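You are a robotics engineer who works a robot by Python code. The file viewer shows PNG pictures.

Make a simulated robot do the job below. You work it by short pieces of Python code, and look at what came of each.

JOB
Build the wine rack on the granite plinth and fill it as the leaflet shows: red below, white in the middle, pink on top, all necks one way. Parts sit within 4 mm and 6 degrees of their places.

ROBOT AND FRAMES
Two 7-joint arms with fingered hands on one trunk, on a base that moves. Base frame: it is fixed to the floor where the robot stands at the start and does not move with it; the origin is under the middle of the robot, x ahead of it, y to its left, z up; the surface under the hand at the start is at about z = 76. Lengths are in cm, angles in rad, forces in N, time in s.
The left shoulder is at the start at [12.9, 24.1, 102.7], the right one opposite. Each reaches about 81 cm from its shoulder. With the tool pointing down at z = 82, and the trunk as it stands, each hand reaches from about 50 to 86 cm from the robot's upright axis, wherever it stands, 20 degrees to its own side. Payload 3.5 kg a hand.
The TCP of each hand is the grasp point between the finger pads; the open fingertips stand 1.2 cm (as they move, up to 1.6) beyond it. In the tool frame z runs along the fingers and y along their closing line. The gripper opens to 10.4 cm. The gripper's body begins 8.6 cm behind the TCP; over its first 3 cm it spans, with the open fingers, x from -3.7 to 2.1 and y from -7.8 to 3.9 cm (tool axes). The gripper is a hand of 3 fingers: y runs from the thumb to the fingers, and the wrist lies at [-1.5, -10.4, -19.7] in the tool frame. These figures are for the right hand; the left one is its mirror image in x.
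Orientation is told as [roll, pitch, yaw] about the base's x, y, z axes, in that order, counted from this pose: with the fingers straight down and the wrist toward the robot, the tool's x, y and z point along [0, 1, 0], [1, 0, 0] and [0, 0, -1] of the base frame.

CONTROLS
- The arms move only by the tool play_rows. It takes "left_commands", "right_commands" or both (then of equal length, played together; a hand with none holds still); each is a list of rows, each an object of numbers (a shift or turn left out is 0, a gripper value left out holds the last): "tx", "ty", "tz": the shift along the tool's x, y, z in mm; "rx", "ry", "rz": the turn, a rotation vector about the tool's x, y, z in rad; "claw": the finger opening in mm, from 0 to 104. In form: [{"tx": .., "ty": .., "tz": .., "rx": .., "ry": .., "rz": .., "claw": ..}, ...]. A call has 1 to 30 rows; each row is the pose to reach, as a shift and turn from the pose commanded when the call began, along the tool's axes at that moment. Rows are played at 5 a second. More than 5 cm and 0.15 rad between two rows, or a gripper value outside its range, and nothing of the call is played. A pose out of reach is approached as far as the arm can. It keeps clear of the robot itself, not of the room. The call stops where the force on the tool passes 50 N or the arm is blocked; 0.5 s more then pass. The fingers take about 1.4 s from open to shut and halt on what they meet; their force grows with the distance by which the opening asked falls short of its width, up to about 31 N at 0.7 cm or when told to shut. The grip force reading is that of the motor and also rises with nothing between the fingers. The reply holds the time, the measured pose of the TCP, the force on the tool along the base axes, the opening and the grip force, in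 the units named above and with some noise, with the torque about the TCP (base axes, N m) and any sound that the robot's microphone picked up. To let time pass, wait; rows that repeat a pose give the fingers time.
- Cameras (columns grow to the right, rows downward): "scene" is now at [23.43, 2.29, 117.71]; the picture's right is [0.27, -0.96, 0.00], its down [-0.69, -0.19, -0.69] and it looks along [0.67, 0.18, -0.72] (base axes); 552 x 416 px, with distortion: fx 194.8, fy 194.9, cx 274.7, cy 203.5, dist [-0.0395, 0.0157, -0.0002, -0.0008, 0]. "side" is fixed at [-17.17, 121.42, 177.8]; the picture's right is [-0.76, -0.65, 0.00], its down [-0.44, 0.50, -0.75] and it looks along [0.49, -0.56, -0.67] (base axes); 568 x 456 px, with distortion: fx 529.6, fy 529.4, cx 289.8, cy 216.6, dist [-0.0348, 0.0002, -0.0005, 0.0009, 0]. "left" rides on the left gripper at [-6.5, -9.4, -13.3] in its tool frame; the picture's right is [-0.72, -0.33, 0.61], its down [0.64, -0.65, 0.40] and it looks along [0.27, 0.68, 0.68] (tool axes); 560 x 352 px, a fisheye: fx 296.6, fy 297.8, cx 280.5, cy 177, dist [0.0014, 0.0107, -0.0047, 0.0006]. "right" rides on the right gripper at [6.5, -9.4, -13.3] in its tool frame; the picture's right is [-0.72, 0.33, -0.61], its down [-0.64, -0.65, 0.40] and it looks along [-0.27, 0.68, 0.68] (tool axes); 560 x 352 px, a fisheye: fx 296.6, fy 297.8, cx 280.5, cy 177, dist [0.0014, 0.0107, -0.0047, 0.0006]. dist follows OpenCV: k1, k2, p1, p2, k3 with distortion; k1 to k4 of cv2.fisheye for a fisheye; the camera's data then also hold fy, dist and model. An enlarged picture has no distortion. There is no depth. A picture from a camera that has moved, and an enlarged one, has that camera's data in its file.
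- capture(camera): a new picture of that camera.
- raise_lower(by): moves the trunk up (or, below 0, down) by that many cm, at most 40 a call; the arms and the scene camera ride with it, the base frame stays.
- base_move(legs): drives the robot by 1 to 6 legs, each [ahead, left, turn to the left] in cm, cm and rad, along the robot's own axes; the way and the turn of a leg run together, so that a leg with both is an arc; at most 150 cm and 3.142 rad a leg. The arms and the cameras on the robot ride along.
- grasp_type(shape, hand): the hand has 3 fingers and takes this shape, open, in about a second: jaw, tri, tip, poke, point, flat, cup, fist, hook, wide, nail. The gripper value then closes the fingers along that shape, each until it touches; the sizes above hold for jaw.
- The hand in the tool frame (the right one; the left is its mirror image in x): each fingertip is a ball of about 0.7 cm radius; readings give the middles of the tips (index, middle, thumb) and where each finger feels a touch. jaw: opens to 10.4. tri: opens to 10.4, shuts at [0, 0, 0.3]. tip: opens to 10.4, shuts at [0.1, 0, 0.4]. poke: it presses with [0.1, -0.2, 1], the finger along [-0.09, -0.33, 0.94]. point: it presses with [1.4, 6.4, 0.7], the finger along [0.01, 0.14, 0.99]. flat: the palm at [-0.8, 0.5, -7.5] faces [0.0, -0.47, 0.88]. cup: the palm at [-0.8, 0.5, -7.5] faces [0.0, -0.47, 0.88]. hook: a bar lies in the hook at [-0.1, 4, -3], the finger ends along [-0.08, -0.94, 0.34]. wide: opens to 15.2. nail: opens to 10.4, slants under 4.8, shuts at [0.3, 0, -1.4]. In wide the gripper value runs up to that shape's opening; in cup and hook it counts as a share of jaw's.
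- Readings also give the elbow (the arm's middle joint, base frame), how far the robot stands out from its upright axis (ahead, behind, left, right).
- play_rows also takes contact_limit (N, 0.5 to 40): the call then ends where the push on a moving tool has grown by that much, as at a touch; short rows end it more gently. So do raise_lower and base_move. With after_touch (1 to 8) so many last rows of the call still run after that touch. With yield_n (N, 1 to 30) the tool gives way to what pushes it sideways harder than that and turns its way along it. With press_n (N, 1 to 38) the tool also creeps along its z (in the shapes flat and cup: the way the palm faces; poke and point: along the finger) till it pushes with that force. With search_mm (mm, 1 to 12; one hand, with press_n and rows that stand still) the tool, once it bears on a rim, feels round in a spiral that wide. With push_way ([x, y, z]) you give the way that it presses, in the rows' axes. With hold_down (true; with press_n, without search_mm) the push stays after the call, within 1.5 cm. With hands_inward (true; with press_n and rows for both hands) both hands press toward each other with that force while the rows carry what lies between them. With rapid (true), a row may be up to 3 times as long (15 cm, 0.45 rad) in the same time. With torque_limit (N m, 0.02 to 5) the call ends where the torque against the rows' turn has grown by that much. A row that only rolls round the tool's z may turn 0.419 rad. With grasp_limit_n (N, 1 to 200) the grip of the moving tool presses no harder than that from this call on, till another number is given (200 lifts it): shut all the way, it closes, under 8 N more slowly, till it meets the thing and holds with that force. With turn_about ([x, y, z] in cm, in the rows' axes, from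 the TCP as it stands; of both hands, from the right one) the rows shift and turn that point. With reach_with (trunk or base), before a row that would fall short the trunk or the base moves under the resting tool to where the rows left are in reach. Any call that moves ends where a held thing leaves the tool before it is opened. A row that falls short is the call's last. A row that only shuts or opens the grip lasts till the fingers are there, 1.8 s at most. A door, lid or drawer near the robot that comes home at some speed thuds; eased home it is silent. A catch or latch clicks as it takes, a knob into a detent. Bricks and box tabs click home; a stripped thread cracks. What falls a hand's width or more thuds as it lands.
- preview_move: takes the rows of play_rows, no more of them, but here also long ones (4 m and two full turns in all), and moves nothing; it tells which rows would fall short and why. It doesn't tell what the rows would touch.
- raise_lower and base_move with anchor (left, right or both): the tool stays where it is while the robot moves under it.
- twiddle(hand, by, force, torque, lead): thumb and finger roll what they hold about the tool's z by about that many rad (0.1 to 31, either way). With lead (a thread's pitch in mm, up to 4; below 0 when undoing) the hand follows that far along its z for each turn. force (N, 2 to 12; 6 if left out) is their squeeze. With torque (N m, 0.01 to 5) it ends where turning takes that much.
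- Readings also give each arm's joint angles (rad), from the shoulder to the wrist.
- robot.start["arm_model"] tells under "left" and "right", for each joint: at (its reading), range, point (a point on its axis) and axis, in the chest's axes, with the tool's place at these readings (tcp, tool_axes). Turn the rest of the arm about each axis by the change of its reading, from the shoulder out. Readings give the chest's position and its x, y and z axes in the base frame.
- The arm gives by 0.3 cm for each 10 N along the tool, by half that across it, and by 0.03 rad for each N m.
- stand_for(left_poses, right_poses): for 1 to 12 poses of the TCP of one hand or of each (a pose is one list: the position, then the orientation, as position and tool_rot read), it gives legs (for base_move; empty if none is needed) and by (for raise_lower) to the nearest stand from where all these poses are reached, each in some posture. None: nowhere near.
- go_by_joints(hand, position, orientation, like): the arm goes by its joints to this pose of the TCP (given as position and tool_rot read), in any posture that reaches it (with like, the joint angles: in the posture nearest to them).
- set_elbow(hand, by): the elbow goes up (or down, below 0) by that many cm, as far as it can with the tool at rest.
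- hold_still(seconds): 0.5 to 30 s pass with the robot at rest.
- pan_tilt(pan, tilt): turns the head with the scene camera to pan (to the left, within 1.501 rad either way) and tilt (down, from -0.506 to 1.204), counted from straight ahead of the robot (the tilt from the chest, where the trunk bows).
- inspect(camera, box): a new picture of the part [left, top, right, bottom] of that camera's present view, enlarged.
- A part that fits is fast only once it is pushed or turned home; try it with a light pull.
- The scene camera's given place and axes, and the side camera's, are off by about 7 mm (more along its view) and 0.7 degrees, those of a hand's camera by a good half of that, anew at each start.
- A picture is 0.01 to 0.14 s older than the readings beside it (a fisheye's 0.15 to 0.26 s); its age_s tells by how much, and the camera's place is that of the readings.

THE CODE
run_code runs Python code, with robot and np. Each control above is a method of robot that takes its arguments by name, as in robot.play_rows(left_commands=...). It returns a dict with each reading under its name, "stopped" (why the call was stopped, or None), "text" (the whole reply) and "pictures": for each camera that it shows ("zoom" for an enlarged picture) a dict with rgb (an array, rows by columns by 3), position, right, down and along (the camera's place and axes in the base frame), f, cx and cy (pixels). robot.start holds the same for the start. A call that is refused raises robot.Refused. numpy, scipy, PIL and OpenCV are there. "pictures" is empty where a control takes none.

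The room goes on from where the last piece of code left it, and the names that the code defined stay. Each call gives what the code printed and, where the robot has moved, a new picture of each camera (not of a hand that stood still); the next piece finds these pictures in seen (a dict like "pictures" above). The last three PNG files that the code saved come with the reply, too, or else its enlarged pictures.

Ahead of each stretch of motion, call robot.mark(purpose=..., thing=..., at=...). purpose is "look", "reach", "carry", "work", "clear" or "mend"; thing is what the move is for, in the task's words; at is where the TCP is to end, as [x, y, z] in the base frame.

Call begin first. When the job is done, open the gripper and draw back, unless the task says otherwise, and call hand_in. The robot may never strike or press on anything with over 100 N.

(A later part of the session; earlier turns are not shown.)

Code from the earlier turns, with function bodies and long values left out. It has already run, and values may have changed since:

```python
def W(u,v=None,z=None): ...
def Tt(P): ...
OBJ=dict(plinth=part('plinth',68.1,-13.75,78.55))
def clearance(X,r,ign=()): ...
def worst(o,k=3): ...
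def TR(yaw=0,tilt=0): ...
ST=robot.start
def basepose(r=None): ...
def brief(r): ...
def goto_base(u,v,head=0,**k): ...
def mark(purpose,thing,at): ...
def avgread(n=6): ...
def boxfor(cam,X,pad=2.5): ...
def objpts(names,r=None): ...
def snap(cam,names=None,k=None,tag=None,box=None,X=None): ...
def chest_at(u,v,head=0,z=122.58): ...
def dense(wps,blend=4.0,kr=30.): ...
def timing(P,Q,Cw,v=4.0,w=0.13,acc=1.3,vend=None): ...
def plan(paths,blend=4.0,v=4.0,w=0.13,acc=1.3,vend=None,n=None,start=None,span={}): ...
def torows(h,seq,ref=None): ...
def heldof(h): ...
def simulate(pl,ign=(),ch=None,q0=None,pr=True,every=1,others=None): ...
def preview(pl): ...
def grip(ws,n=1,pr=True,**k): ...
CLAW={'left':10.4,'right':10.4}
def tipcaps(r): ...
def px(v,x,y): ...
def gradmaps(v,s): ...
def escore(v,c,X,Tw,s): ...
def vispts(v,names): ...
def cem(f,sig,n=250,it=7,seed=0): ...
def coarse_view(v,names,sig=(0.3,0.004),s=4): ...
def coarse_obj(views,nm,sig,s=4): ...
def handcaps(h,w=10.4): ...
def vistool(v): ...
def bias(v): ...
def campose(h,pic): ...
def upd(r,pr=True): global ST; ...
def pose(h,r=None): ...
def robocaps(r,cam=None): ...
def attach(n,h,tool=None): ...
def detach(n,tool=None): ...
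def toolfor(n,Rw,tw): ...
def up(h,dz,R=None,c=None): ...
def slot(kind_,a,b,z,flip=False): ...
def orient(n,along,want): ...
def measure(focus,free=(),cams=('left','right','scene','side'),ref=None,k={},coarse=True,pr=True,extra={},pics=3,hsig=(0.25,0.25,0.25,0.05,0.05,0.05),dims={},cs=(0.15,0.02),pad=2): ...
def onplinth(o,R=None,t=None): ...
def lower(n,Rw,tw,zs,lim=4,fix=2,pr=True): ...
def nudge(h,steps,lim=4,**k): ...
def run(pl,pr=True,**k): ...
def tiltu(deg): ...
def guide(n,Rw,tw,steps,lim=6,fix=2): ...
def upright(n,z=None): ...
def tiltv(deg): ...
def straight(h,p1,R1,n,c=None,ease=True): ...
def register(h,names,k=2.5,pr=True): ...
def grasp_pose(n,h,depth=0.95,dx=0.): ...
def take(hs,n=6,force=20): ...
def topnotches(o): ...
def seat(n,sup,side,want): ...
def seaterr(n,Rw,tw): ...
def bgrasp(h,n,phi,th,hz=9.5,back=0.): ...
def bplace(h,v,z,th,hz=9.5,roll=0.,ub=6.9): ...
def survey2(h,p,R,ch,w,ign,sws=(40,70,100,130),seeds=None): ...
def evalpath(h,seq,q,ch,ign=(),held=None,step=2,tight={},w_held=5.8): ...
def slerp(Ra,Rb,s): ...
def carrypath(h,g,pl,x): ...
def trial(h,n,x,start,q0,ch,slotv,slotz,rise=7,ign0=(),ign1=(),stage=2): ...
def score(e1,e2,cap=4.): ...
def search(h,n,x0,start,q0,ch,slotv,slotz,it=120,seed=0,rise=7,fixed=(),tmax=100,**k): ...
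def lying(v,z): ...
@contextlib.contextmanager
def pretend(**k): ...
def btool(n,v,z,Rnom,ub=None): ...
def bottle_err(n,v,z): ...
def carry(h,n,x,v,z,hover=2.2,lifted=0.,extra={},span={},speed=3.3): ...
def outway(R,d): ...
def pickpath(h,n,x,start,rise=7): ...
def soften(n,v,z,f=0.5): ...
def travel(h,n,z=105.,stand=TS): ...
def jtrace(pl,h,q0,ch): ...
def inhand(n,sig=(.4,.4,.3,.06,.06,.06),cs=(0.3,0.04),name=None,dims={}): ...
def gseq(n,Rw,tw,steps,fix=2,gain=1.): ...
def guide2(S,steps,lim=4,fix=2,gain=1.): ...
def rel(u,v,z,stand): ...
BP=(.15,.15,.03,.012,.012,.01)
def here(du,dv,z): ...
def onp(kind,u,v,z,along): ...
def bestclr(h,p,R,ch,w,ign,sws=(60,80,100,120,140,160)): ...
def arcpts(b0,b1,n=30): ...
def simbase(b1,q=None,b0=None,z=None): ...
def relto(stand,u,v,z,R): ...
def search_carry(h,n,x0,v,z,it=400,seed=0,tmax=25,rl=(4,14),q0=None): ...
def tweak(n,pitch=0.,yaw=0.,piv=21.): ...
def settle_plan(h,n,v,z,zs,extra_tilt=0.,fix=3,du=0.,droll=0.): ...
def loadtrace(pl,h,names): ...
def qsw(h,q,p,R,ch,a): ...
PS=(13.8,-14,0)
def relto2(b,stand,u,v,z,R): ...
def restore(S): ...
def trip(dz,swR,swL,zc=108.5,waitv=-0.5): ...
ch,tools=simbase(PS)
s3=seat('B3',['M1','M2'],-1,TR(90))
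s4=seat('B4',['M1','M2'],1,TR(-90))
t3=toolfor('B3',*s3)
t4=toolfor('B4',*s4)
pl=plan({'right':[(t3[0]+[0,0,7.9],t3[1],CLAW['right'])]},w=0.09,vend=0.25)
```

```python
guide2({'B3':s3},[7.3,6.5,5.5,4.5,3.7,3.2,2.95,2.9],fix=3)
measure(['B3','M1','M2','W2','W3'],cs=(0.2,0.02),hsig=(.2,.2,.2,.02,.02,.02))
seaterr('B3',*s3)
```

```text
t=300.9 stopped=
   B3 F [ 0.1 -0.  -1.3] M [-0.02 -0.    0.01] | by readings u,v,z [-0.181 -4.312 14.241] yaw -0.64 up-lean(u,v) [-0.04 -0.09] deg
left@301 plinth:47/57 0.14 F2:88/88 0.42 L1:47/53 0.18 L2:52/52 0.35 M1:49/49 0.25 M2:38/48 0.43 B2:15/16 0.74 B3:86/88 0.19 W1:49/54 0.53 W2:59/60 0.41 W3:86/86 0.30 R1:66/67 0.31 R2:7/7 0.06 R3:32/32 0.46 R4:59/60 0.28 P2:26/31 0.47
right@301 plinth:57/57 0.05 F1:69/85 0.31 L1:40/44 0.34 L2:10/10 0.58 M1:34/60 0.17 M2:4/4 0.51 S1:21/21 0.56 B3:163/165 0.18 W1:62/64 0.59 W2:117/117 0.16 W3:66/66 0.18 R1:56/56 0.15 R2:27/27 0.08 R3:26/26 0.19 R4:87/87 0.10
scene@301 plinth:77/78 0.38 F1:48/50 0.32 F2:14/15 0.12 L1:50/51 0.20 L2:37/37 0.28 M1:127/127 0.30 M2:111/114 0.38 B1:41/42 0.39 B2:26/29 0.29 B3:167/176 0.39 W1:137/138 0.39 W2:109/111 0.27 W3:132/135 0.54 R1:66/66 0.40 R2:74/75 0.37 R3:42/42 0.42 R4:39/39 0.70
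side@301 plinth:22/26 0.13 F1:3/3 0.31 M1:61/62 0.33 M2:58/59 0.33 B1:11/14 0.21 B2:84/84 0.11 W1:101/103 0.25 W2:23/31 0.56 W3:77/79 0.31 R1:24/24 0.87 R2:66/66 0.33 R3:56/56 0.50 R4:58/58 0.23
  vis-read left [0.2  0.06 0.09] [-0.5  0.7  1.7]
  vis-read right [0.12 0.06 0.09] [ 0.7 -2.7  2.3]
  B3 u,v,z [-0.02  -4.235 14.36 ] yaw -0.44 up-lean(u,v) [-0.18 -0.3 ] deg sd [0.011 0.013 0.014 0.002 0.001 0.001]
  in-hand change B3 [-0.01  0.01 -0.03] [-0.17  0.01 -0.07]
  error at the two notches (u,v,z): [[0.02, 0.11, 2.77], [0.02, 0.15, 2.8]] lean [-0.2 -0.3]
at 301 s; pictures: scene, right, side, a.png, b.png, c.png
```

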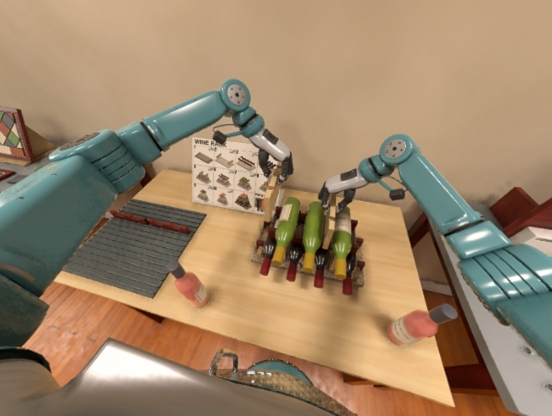

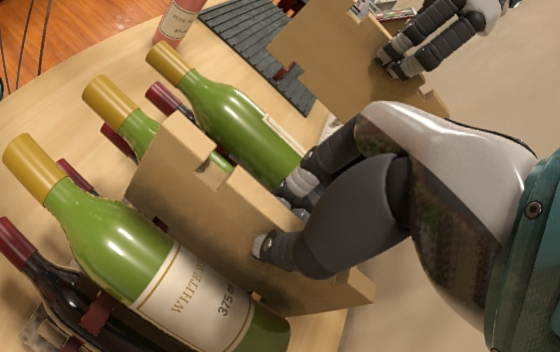

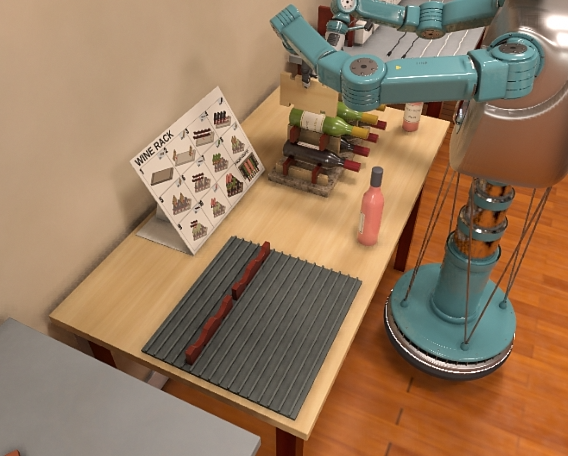

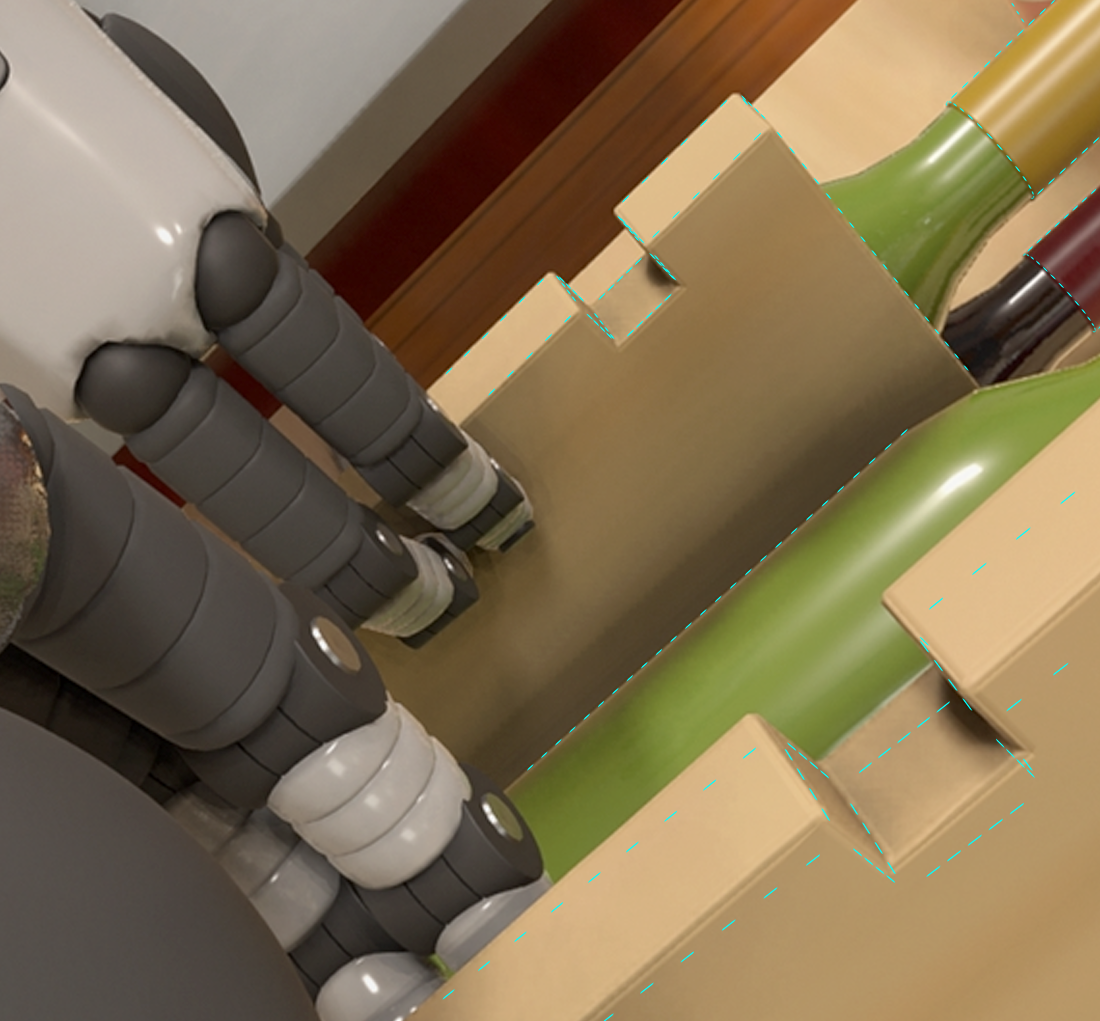

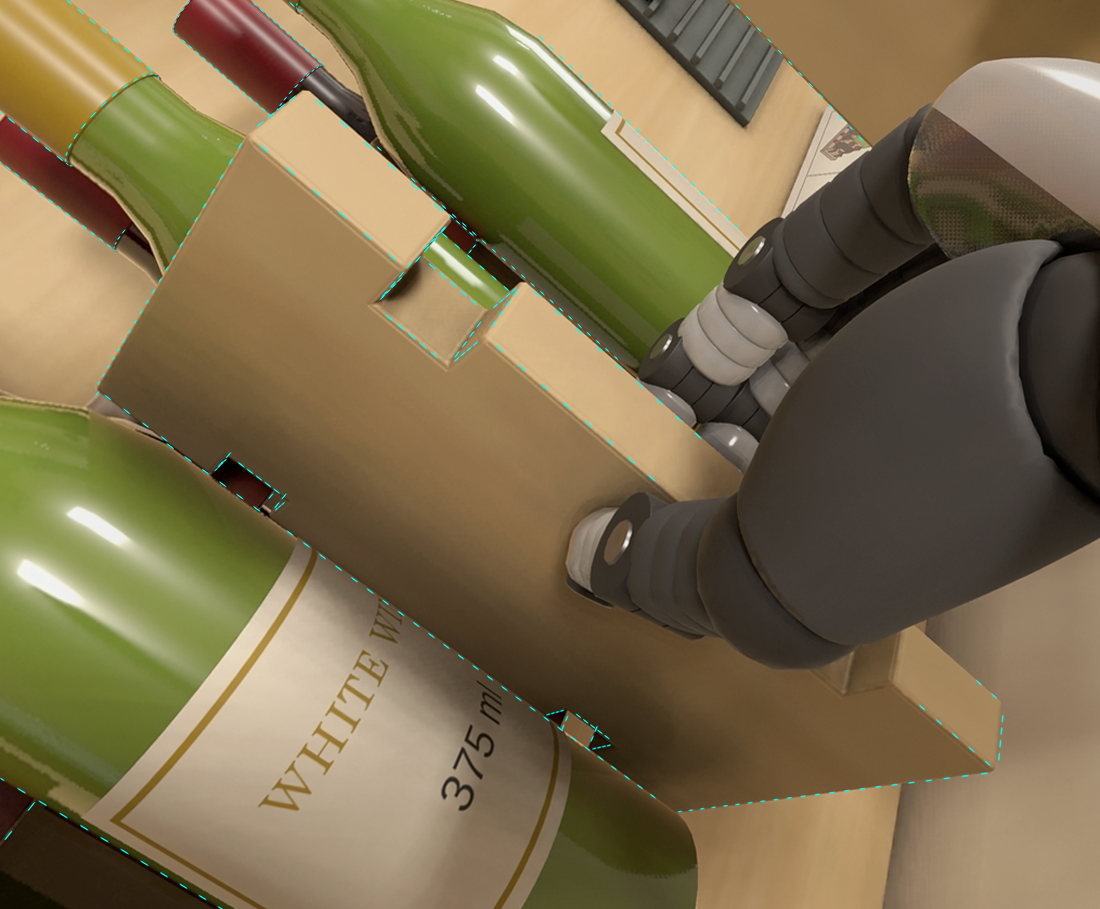

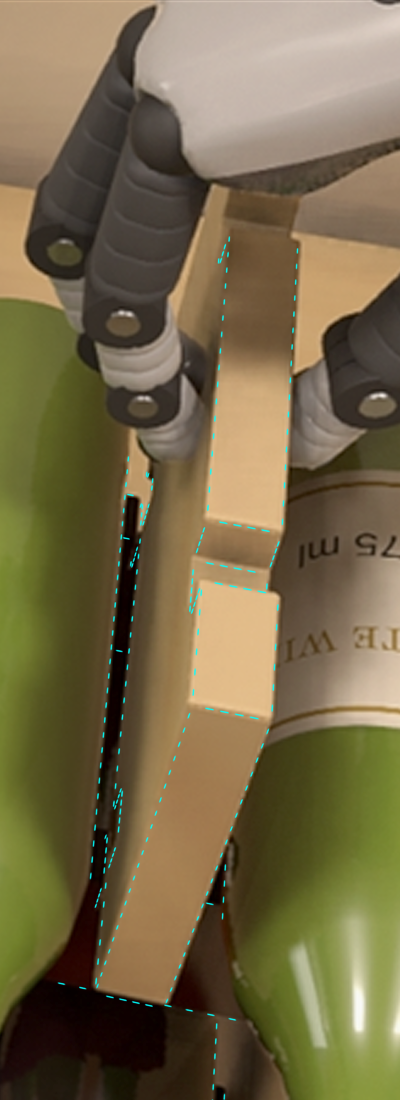

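```python
guide2({'B3':s3},[2.5,2.2,1.9,1.65,1.5,1.48],gain=0.75)
measure(['B3','M1','M2','W2','W3'],cs=(0.2,0.02),hsig=(.2,.2,.2,.02,.02,.02),pics=0)
seaterr('B3',*s3)
```

```text
t=302.3 stopped=
   B3 F [ 0.3 -0.2 -1.4] M [-0.05 -0.02 -0.03] | by readings u,v,z [-0.093 -4.464 13.143] yaw -0.85 up-lean(u,v) [0.09 0.19] deg
left@302 plinth:48/57 0.14 F2:88/88 0.39 L1:47/53 0.17 L2:52/52 0.34 M1:48/49 0.24 M2:38/48 0.43 B2:15/16 0.67 B3:81/85 0.11 W1:51/57 0.52 W2:63/64 0.46 W3:86/86 0.29 R1:64/67 0.30 R2:7/7 0.04 R3:28/28 0.42 R4:59/60 0.35 P2:26/31 0.52
right@302 plinth:57/57 0.05 F1:73/85 0.27 L1:40/44 0.29 L2:9/9 0.51 M1:37/61 0.20 M2:4/4 0.61 S1:61/63 0.25 B2:26/26 0.56 B3:124/124 0.16 W1:63/64 0.49 W2:119/119 0.13 W3:78/78 0.18 R1:58/58 0.11 R2:29/29 0.11 R3:24/24 0.23 R4:86/86 0.09
scene@302 plinth:75/77 0.44 F1:49/50 0.36 F2:14/15 0.10 L1:51/51 0.23 L2:37/37 0.25 M1:125/125 0.31 M2:112/113 0.36 B1:41/42 0.39 B2:28/29 0.25 B3:165/174 0.25 W1:136/138 0.33 W2:109/110 0.28 W3:128/132 0.52 R1:65/65 0.38 R2:74/75 0.38 R3:42/42 0.46 R4:39/39 0.74
side@302 plinth:25/26 0.08 F1:3/3 0.23 M1:61/62 0.22 M2:59/59 0.25 B1:11/14 0.25 B2:84/84 0.13 W1:99/100 0.28 W2:23/31 0.53 W3:77/79 0.39 R1:24/24 0.76 R2:66/66 0.45 R3:54/56 0.66 R4:57/58 0.35
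  vis-read left [0.2  0.06 0.1 ] [-0.4  1.   1.4]
  vis-read right [0.14 0.02 0.03] [ 2.5 -1.4  1.2]
  B3 u,v,z [ 0.055 -4.351 13.166] yaw -0.84 up-lean(u,v) [-0.06 -0.32] deg sd [0.015 0.016 0.014 0.002 0.002 0.001]
  in-hand change B3 [-0.    0.07  0.01] [-0.37 -0.08  0.06]
  error at the two notches (u,v,z): [[0.09, 0.03, 1.59], [0.09, 0.0, 1.6]] lean [-0.1 -0.3]
at 302 s; pictures: scene, right, side, 2153_zoom.png, 2154_zoom.png, 2155_zoom.png
```

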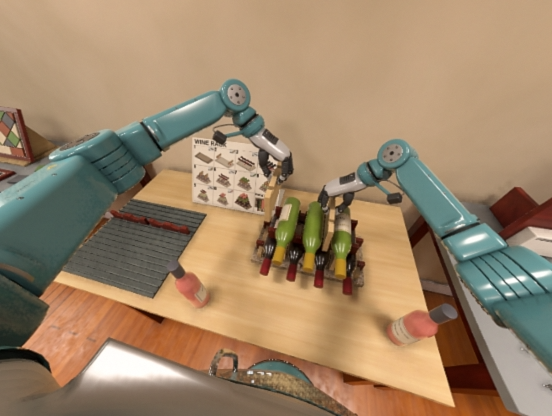

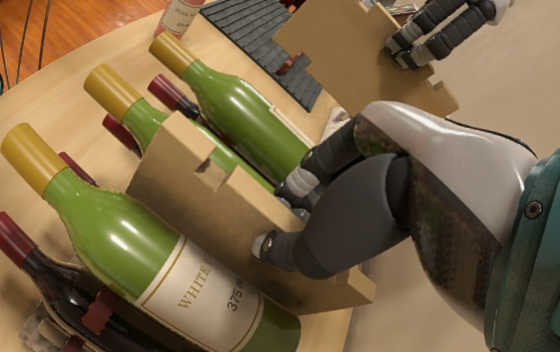

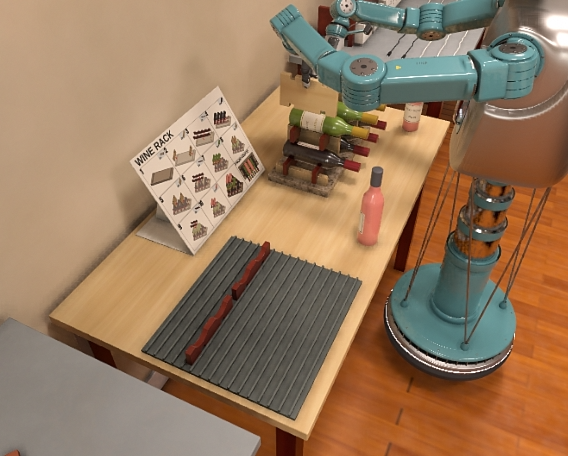

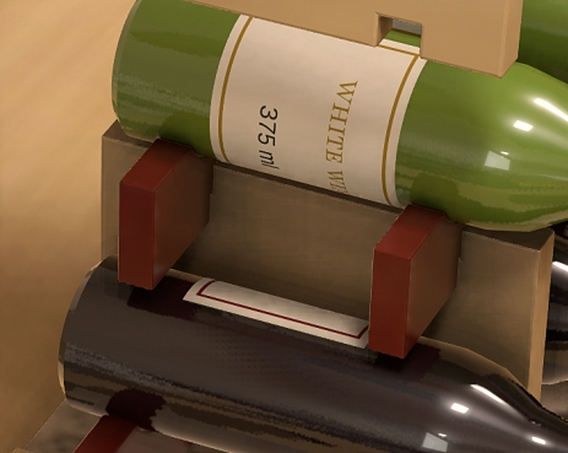

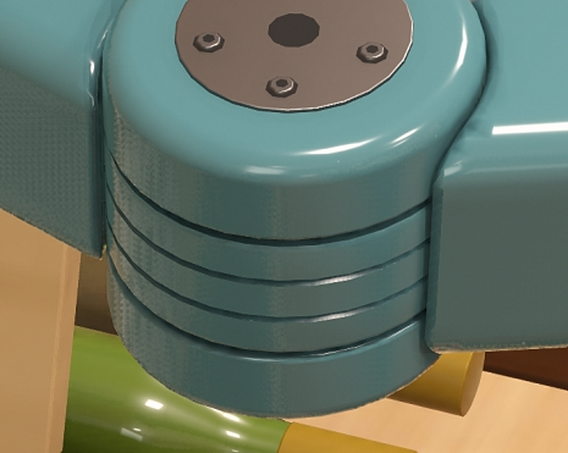

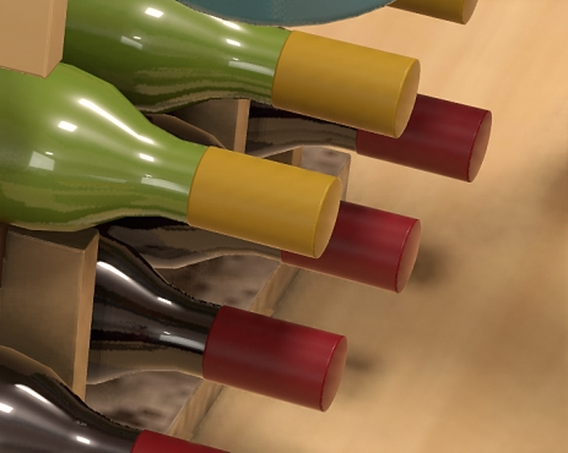

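```python
guide2({'B3':s3},[1.45,1.25,1.0,0.75,0.5,0.3,0.15,0.06,0],gain=0.7)
measure(['B3','M1','M2','W2','W3'],cs=(0.2,0.02),hsig=(.2,.2,.2,.02,.02,.02),pics=3)
seaterr('B3',*s3)
```

```text
t=304.4 stopped=
   B3 F [-0.5 -0.6  2.6] M [ 0.03 -0.01  0.01] | by readings u,v,z [-0.275 -4.321 11.633] yaw -0.78 up-lean(u,v) [-0.   -0.33] deg
left@304 plinth:52/57 0.11 F2:88/88 0.40 L1:49/55 0.17 L2:52/52 0.40 M1:48/49 0.29 M2:39/48 0.34 B2:14/15 0.61 B3:82/82 0.22 W1:52/57 0.43 W2:75/76 0.34 W3:86/86 0.33 R1:65/67 0.37 R2:11/11 0.05 R3:30/30 0.48 R4:59/60 0.39 P2:26/31 0.48
right@304 plinth:53/53 0.06 F1:73/82 0.29 L1:40/44 0.37 L2:6/6 0.09 M1:39/59 0.15 S1:105/113 0.24 B2:19/19 0.29 B3:115/115 0.16 W1:62/69 0.37 W2:116/116 0.11 W3:77/77 0.23 R1:51/51 0.15 R2:30/31 0.09 R3:18/18 0.11 R4:85/85 0.06
scene@304 plinth:76/77 0.37 F1:49/50 0.41 F2:14/15 0.16 L1:51/51 0.27 L2:37/37 0.20 M1:125/126 0.28 M2:98/99 0.33 B1:41/42 0.29 B2:25/29 0.30 B3:152/161 0.36 W1:136/138 0.39 W2:107/109 0.29 W3:123/127 0.56 R1:65/65 0.38 R2:75/76 0.36 R3:43/43 0.41 R4:39/39 0.73
side@304 plinth:22/26 0.12 F1:3/3 0.26 M1:61/62 0.39 M2:58/59 0.23 B1:11/14 0.24 B2:80/82 0.14 W1:102/103 0.33 W2:23/31 0.73 W3:77/79 0.41 R1:24/24 0.89 R2:64/65 0.36 R3:54/56 0.51 R4:57/58 0.28
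  vis-read left [0.2  0.08 0.09] [-1.   0.4  1.2]
  vis-read right [0.22 0.04 0.01] [-0.  -1.8  0.1]
  B3 u,v,z [-0.034 -4.314 11.661] yaw -0.38 up-lean(u,v) [-0.12 -0.19] deg sd [0.017 0.017 0.015 0.002 0.002 0.001]
  in-hand change B3 [-0.01 -0.03 -0.01] [ 0.14 -0.01 -0.39]
  error at the two notches (u,v,z): [[0.0, 0.02, 0.08], [0.0, 0.08, 0.1]] lean [-0.1 -0.2]
at 304 s; pictures: scene, right, side, a.png, b.png, c.png
```

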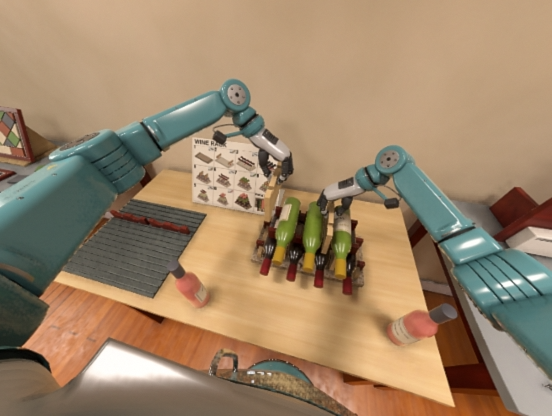

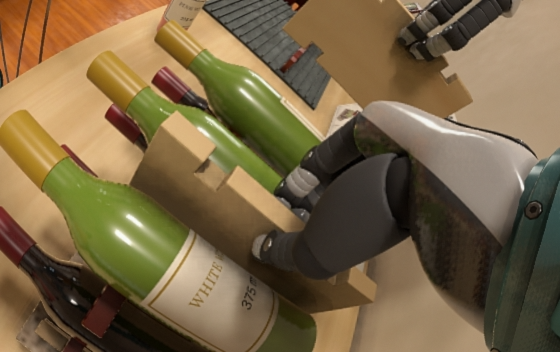

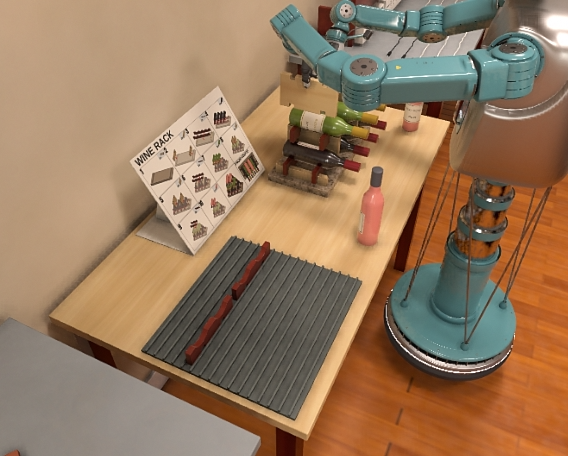

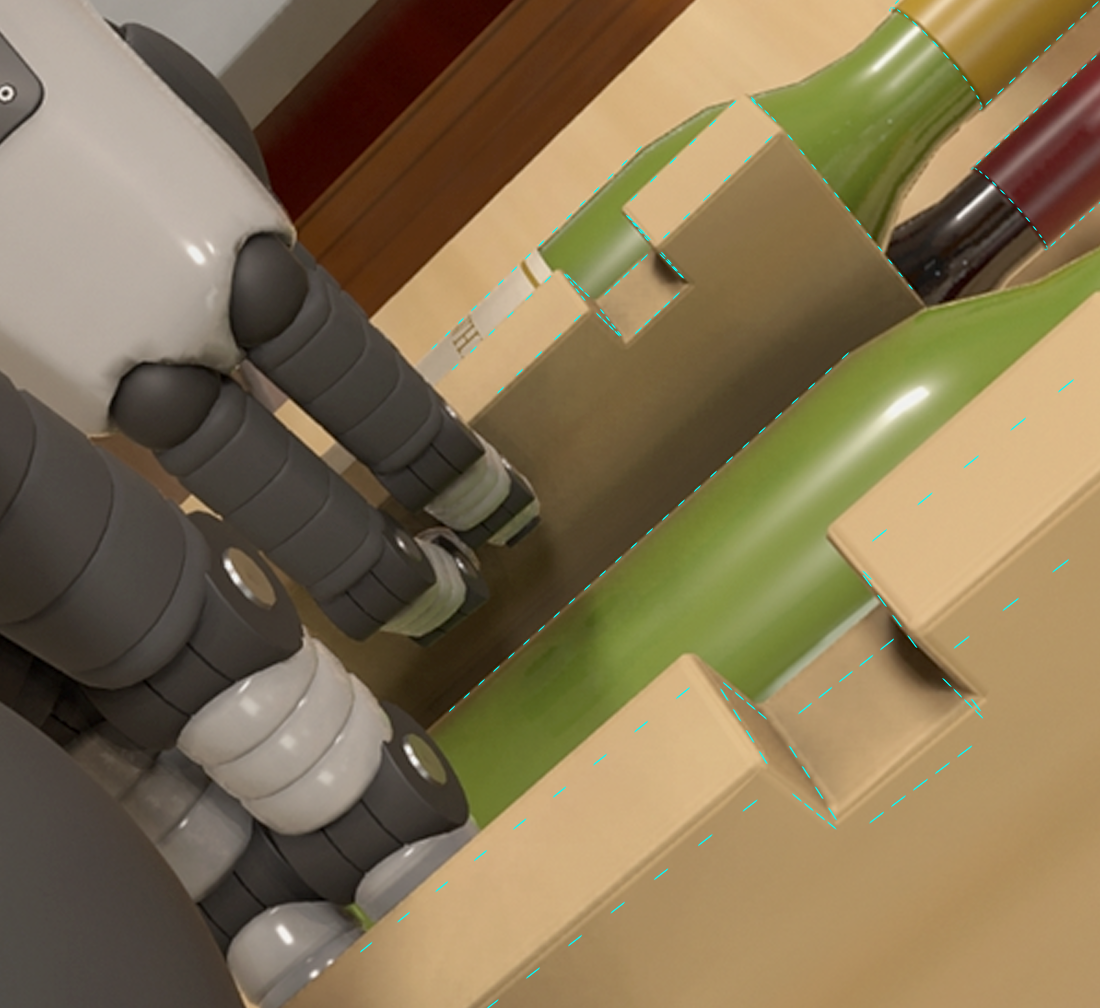

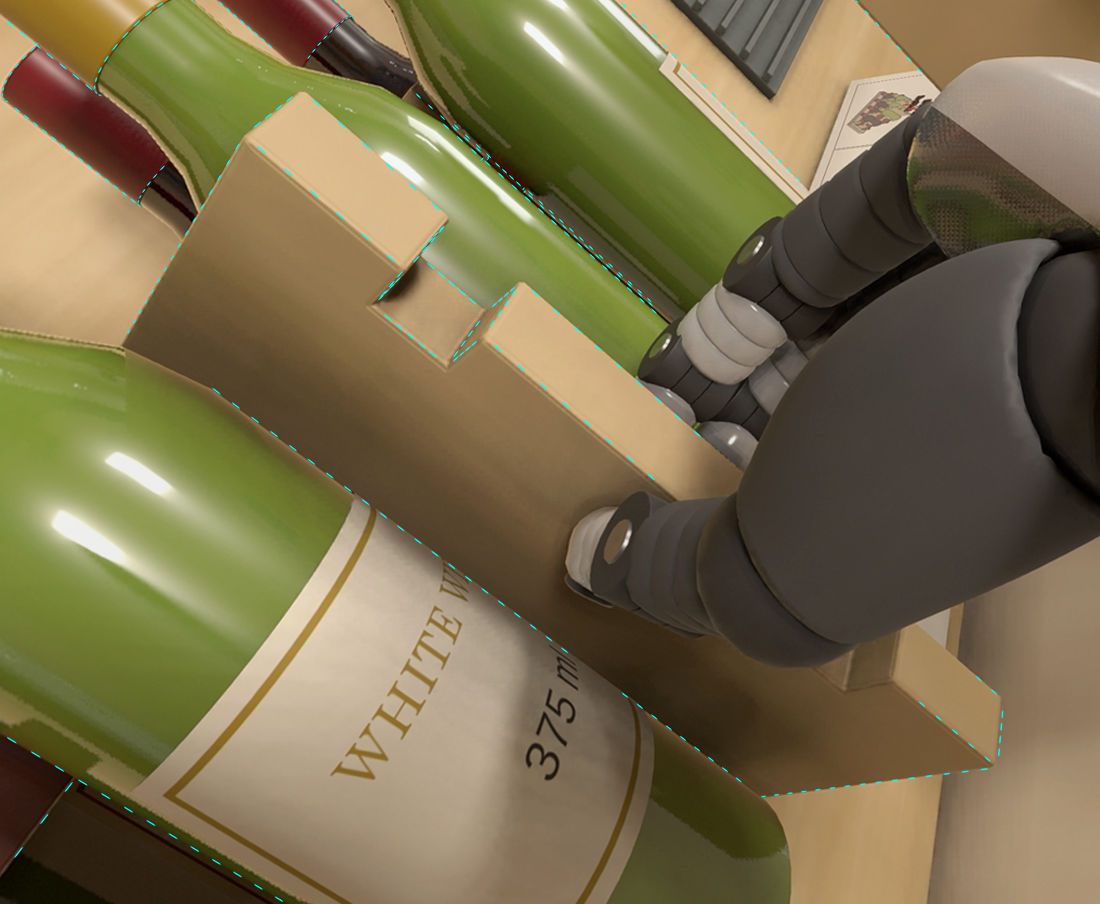

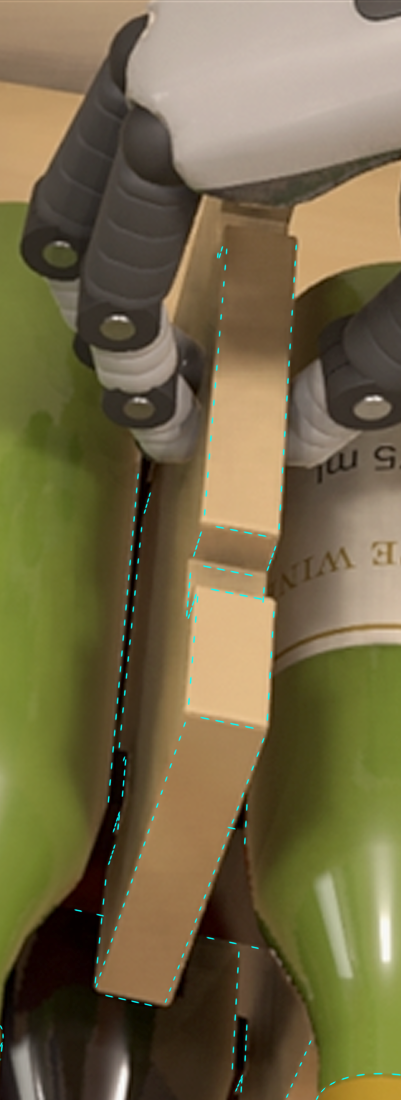

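```python
detach('B3');upright('B3');print(onplinth(OBJ['B3']))
pR,RR=pose('right')
aside=W(66.5,-28,106)
mark('clear','board',aside)
grip({'right':2.4},n=1)
inhand('B4');upd(ST,False)
s4=seat('B4',['M1','M2'],1,TR(-90));t4=toolfor('B4',*s4)
pR,RR=pose('right')
pl=plan({'right':[(pR+[0,0,5],RR,2.4),(aside,RR,2.4)],'left':[(t4[0]+W(0,1.5,9.6),t4[1],CLAW['left']),(t4[0]+[0,0,7.9],t4[1],CLAW['left'])]},w=0.09,vend=0.25,span={'left':(0.25,1.0)},v=3)
q,mn,er=simulate(pl)
for a,b in zip(pl['right'],pl['left']): print(Tt(a[0]).round(1),Tt(b[0]).round(1))
```

```text
u,v,z [-0.034 -4.314 11.661] yaw -0.38 up-lean(u,v) [0. 0.] deg
t=305.6 stopped=None base [ 13.418 -13.369  -0.006] chest [ 16.211 -13.319 128.42 ]
  left [ 68.19  -0.84 108.65] [  0.1   0.3 -91. ] w 1.02 gf 20.0 F [ 0.   0.1 -1.5] sw 75 el [ 46.  23. 125.] [ 1.5   0.53 -1.28  1.18  1.9  -1.35 -0.98]
  right [ 68.2  -18.45  98.32] [ 0.1 -0.8 90. ] w 2.14 gf 0.1 F [0.2 0.7 0.7] sw 44 el [ 45. -42. 115.] [ 1.11  0.2  -0.81  1.03  1.34 -1.42 -1.03]
   tips right [[0.65, 1.92, 0.48], [-1.13, 1.92, 0.39], [-0.04, -2.01, 0.27]] []
left@306 B4:189/190 0.08
  in hand B4 t [-0.12 -0.22  8.74] change [ 0.03 -0.01 -0.04] [ 0.27 -0.12 -2.78] up in tool [-0.007  0.031 -1.   ] x [ 1.    -0.029 -0.008]
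rows 12 | r.idx3-B3 0.4@0, r.th3-W2 1.6@0, r.mid3-W3 1.9@0, r.mid3-B3 2.2@2, l.load-W3 2.3@11, l.load-W1 2.4@11, l.load-M2 5.5@11, l.load-M1 5.5@11, r.mid3-M2 6.4@0
   right ikerr 0.01 end [ 1.14  0.44 -0.7   1.27  1.47 -1.62 -0.97] sw 46 margin [1.8  0.6  1.76 1.   1.39 0.39 1.98] maxstep 0.04
   left ikerr 0.01 end [ 1.47  0.32 -1.31  1.06  1.86 -1.25 -0.95] sw 74 margin [1.47 0.72 1.26 1.03 0.97 0.66 2.01] maxstep 0.04
[ 68.2 -18.5  99. ] [ 68.2  -0.8 108.6]
[ 68.2 -18.5 100.8] [ 68.2  -0.8 108.6]
[ 68.1 -19.  102.8] [ 68.2  -0.8 108.6]
[ 67.8 -20.5 103.8] [ 68.2  -1.6 108.6]
[ 67.6 -22.1 104.3] [ 68.2  -3.4 108.4]
[ 67.3 -23.5 104.7] [ 68.2  -5.1 108.3]
[ 67.1 -24.7 105.1] [ 68.3  -6.5 108.2]
[ 66.9 -25.7 105.4] [ 68.3  -7.7 107.8]
[ 66.8 -26.6 105.6] [ 68.3  -8.6 107.4]
[ 66.6 -27.2 105.8] [ 68.3  -9.2 106.9]
[ 66.6 -27.7 105.9] [ 68.3  -9.6 106.6]
[ 66.5 -28.  106. ] [ 68.3  -9.9 106.4]
at 306 s; pictures: scene, right, side, 2189_zoom.png, 2190_zoom.png, 2191_zoom.png
```

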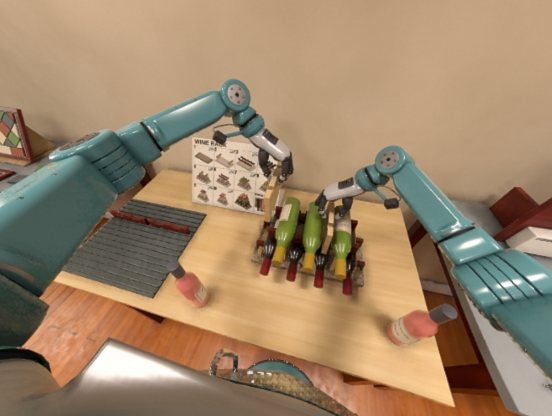

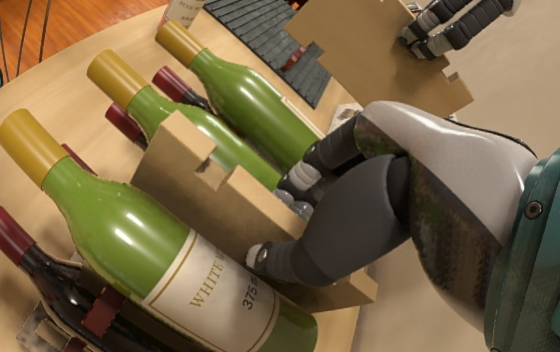

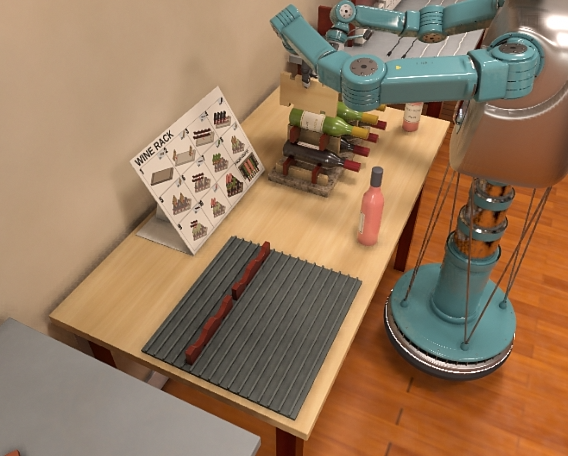

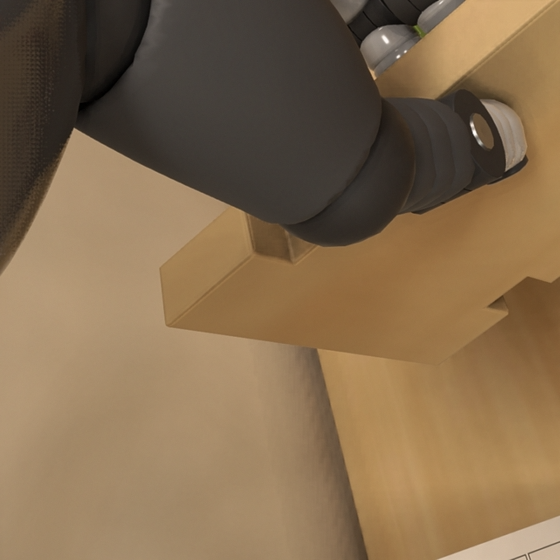

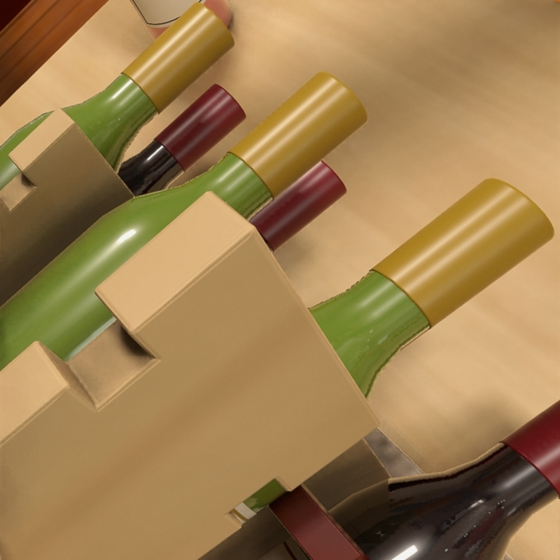

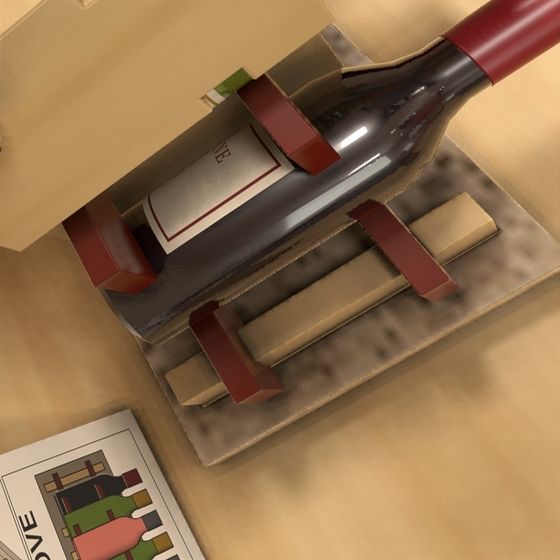

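```python
mark('carry','board',t4[0])
r=run(pl)
measure(['B4','B3','M1','M2','W1','W3'],free=['B3'],extra={'B3':BP},cs=(0.2,0.02),hsig=(.2,.2,.2,.02,.02,.02))
seaterr('B4',*s4)
```

```text
t=308.4 stopped=None base [ 13.418 -13.369  -0.006] chest [ 16.211 -13.319 128.42 ]
  left [ 68.2   -9.68 106.36] [ -0.5  -1.8 -92. ] w 1.02 gf 20.6 F [ 1.   0.5 -2. ] sw 73 el [ 47.  17. 123.] [ 1.45  0.32 -1.28  1.06  1.84 -1.27 -0.94]
  right [ 66.54 -28.05 106.02] [-0.  -0.9 90.2] w 2.17 gf 0.0 F [-1.1 -0.4  0.5] sw 45 el [ 44. -49. 116.] [ 1.13  0.44 -0.68  1.27  1.46 -1.62 -0.96]
   miss right [ 0.04 -0.05  0.02] [ 1.4 -2.2  2.5]
   miss left [-0.07  0.17  0.01] [-0.9  2.3  6.1]
left@308 plinth:72/72 0.34 F2:79/97 0.39 L1:47/52 0.27 L2:33/33 0.22 M1:62/80 0.30 M2:36/38 0.28 B3:69/70 0.22 B4:187/189 0.10 W1:121/123 0.30 W2:76/76 0.31 W3:73/75 0.64 R1:92/93 0.17 R2:52/52 0.29 R3:26/26 0.19 R4:33/33 0.30 P2:6/6 0.34
right@308 plinth:40/40 0.18 F1:49/54 0.30 L1:25/25 0.08 L2:22/22 0.29 M1:58/58 0.34 M2:59/59 0.21 S2:93/95 0.31 B1:19/19 0.59 B3:81/82 0.22 B4:143/145 0.15 W1:58/60 0.29 W2:99/99 0.29 W3:76/80 0.41 R1:36/37 0.28 R2:39/40 0.23 R3:19/20 0.21 R4:58/58 0.40 P1:54/54 0.55
scene@308 plinth:53/56 0.42 F1:31/31 0.45 F2:18/18 0.13 L1:50/51 0.22 L2:41/41 0.22 M1:123/126 0.26 M2:84/84 0.32 B1:41/42 0.25 B2:25/29 0.23 B3:219/230 0.39 B4:189/213 0.51 W1:118/119 0.37 W2:81/81 0.34 W3:137/138 0.53 R1:57/57 0.37 R2:44/45 0.45 R3:28/28 0.28 R4:25/25 0.73
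side@308 plinth:26/26 0.10 F1:3/3 0.23 M1:61/62 0.43 M2:59/59 0.31 B1:14/14 0.21 B2:81/84 0.14 B3:8/12 0.22 B4:159/165 0.14 W1:131/131 0.28 W2:24/31 0.57 W3:73/74 0.41 R1:24/24 0.95 R2:64/65 0.37 R3:56/56 0.33 R4:19/19 0.63
  vis-read left [ 0.29 -0.06  0.05] [-0.1  0.1 -0.8]
  vis-read right [ 0.09  0.02 -0.03] [-0.2  2.   1.1]
  B3 u,v,z [-0.028 -4.328 11.656] yaw -0.35 up-lean(u,v) [-0.01 -0.26] deg sd [0.023 0.018 0.014 0.002 0.003 0.002]
  B4 u,v,z [ 0.185  4.23  19.535] yaw -0.52 up-lean(u,v) [0.07 0.21] deg sd [0.009 0.01  0.009 0.001 0.001 0.001]
  in-hand change B4 [ 0.02  0.01 -0.01] [-0.15  0.06  0.12]
  error at the two notches (u,v,z): [[0.22, 0.07, 7.97], [0.22, 0.1, 7.96]] lean [0.1 0.2]
at 308 s; pictures: scene, right, left, side, a.png, b.png, c.png
```

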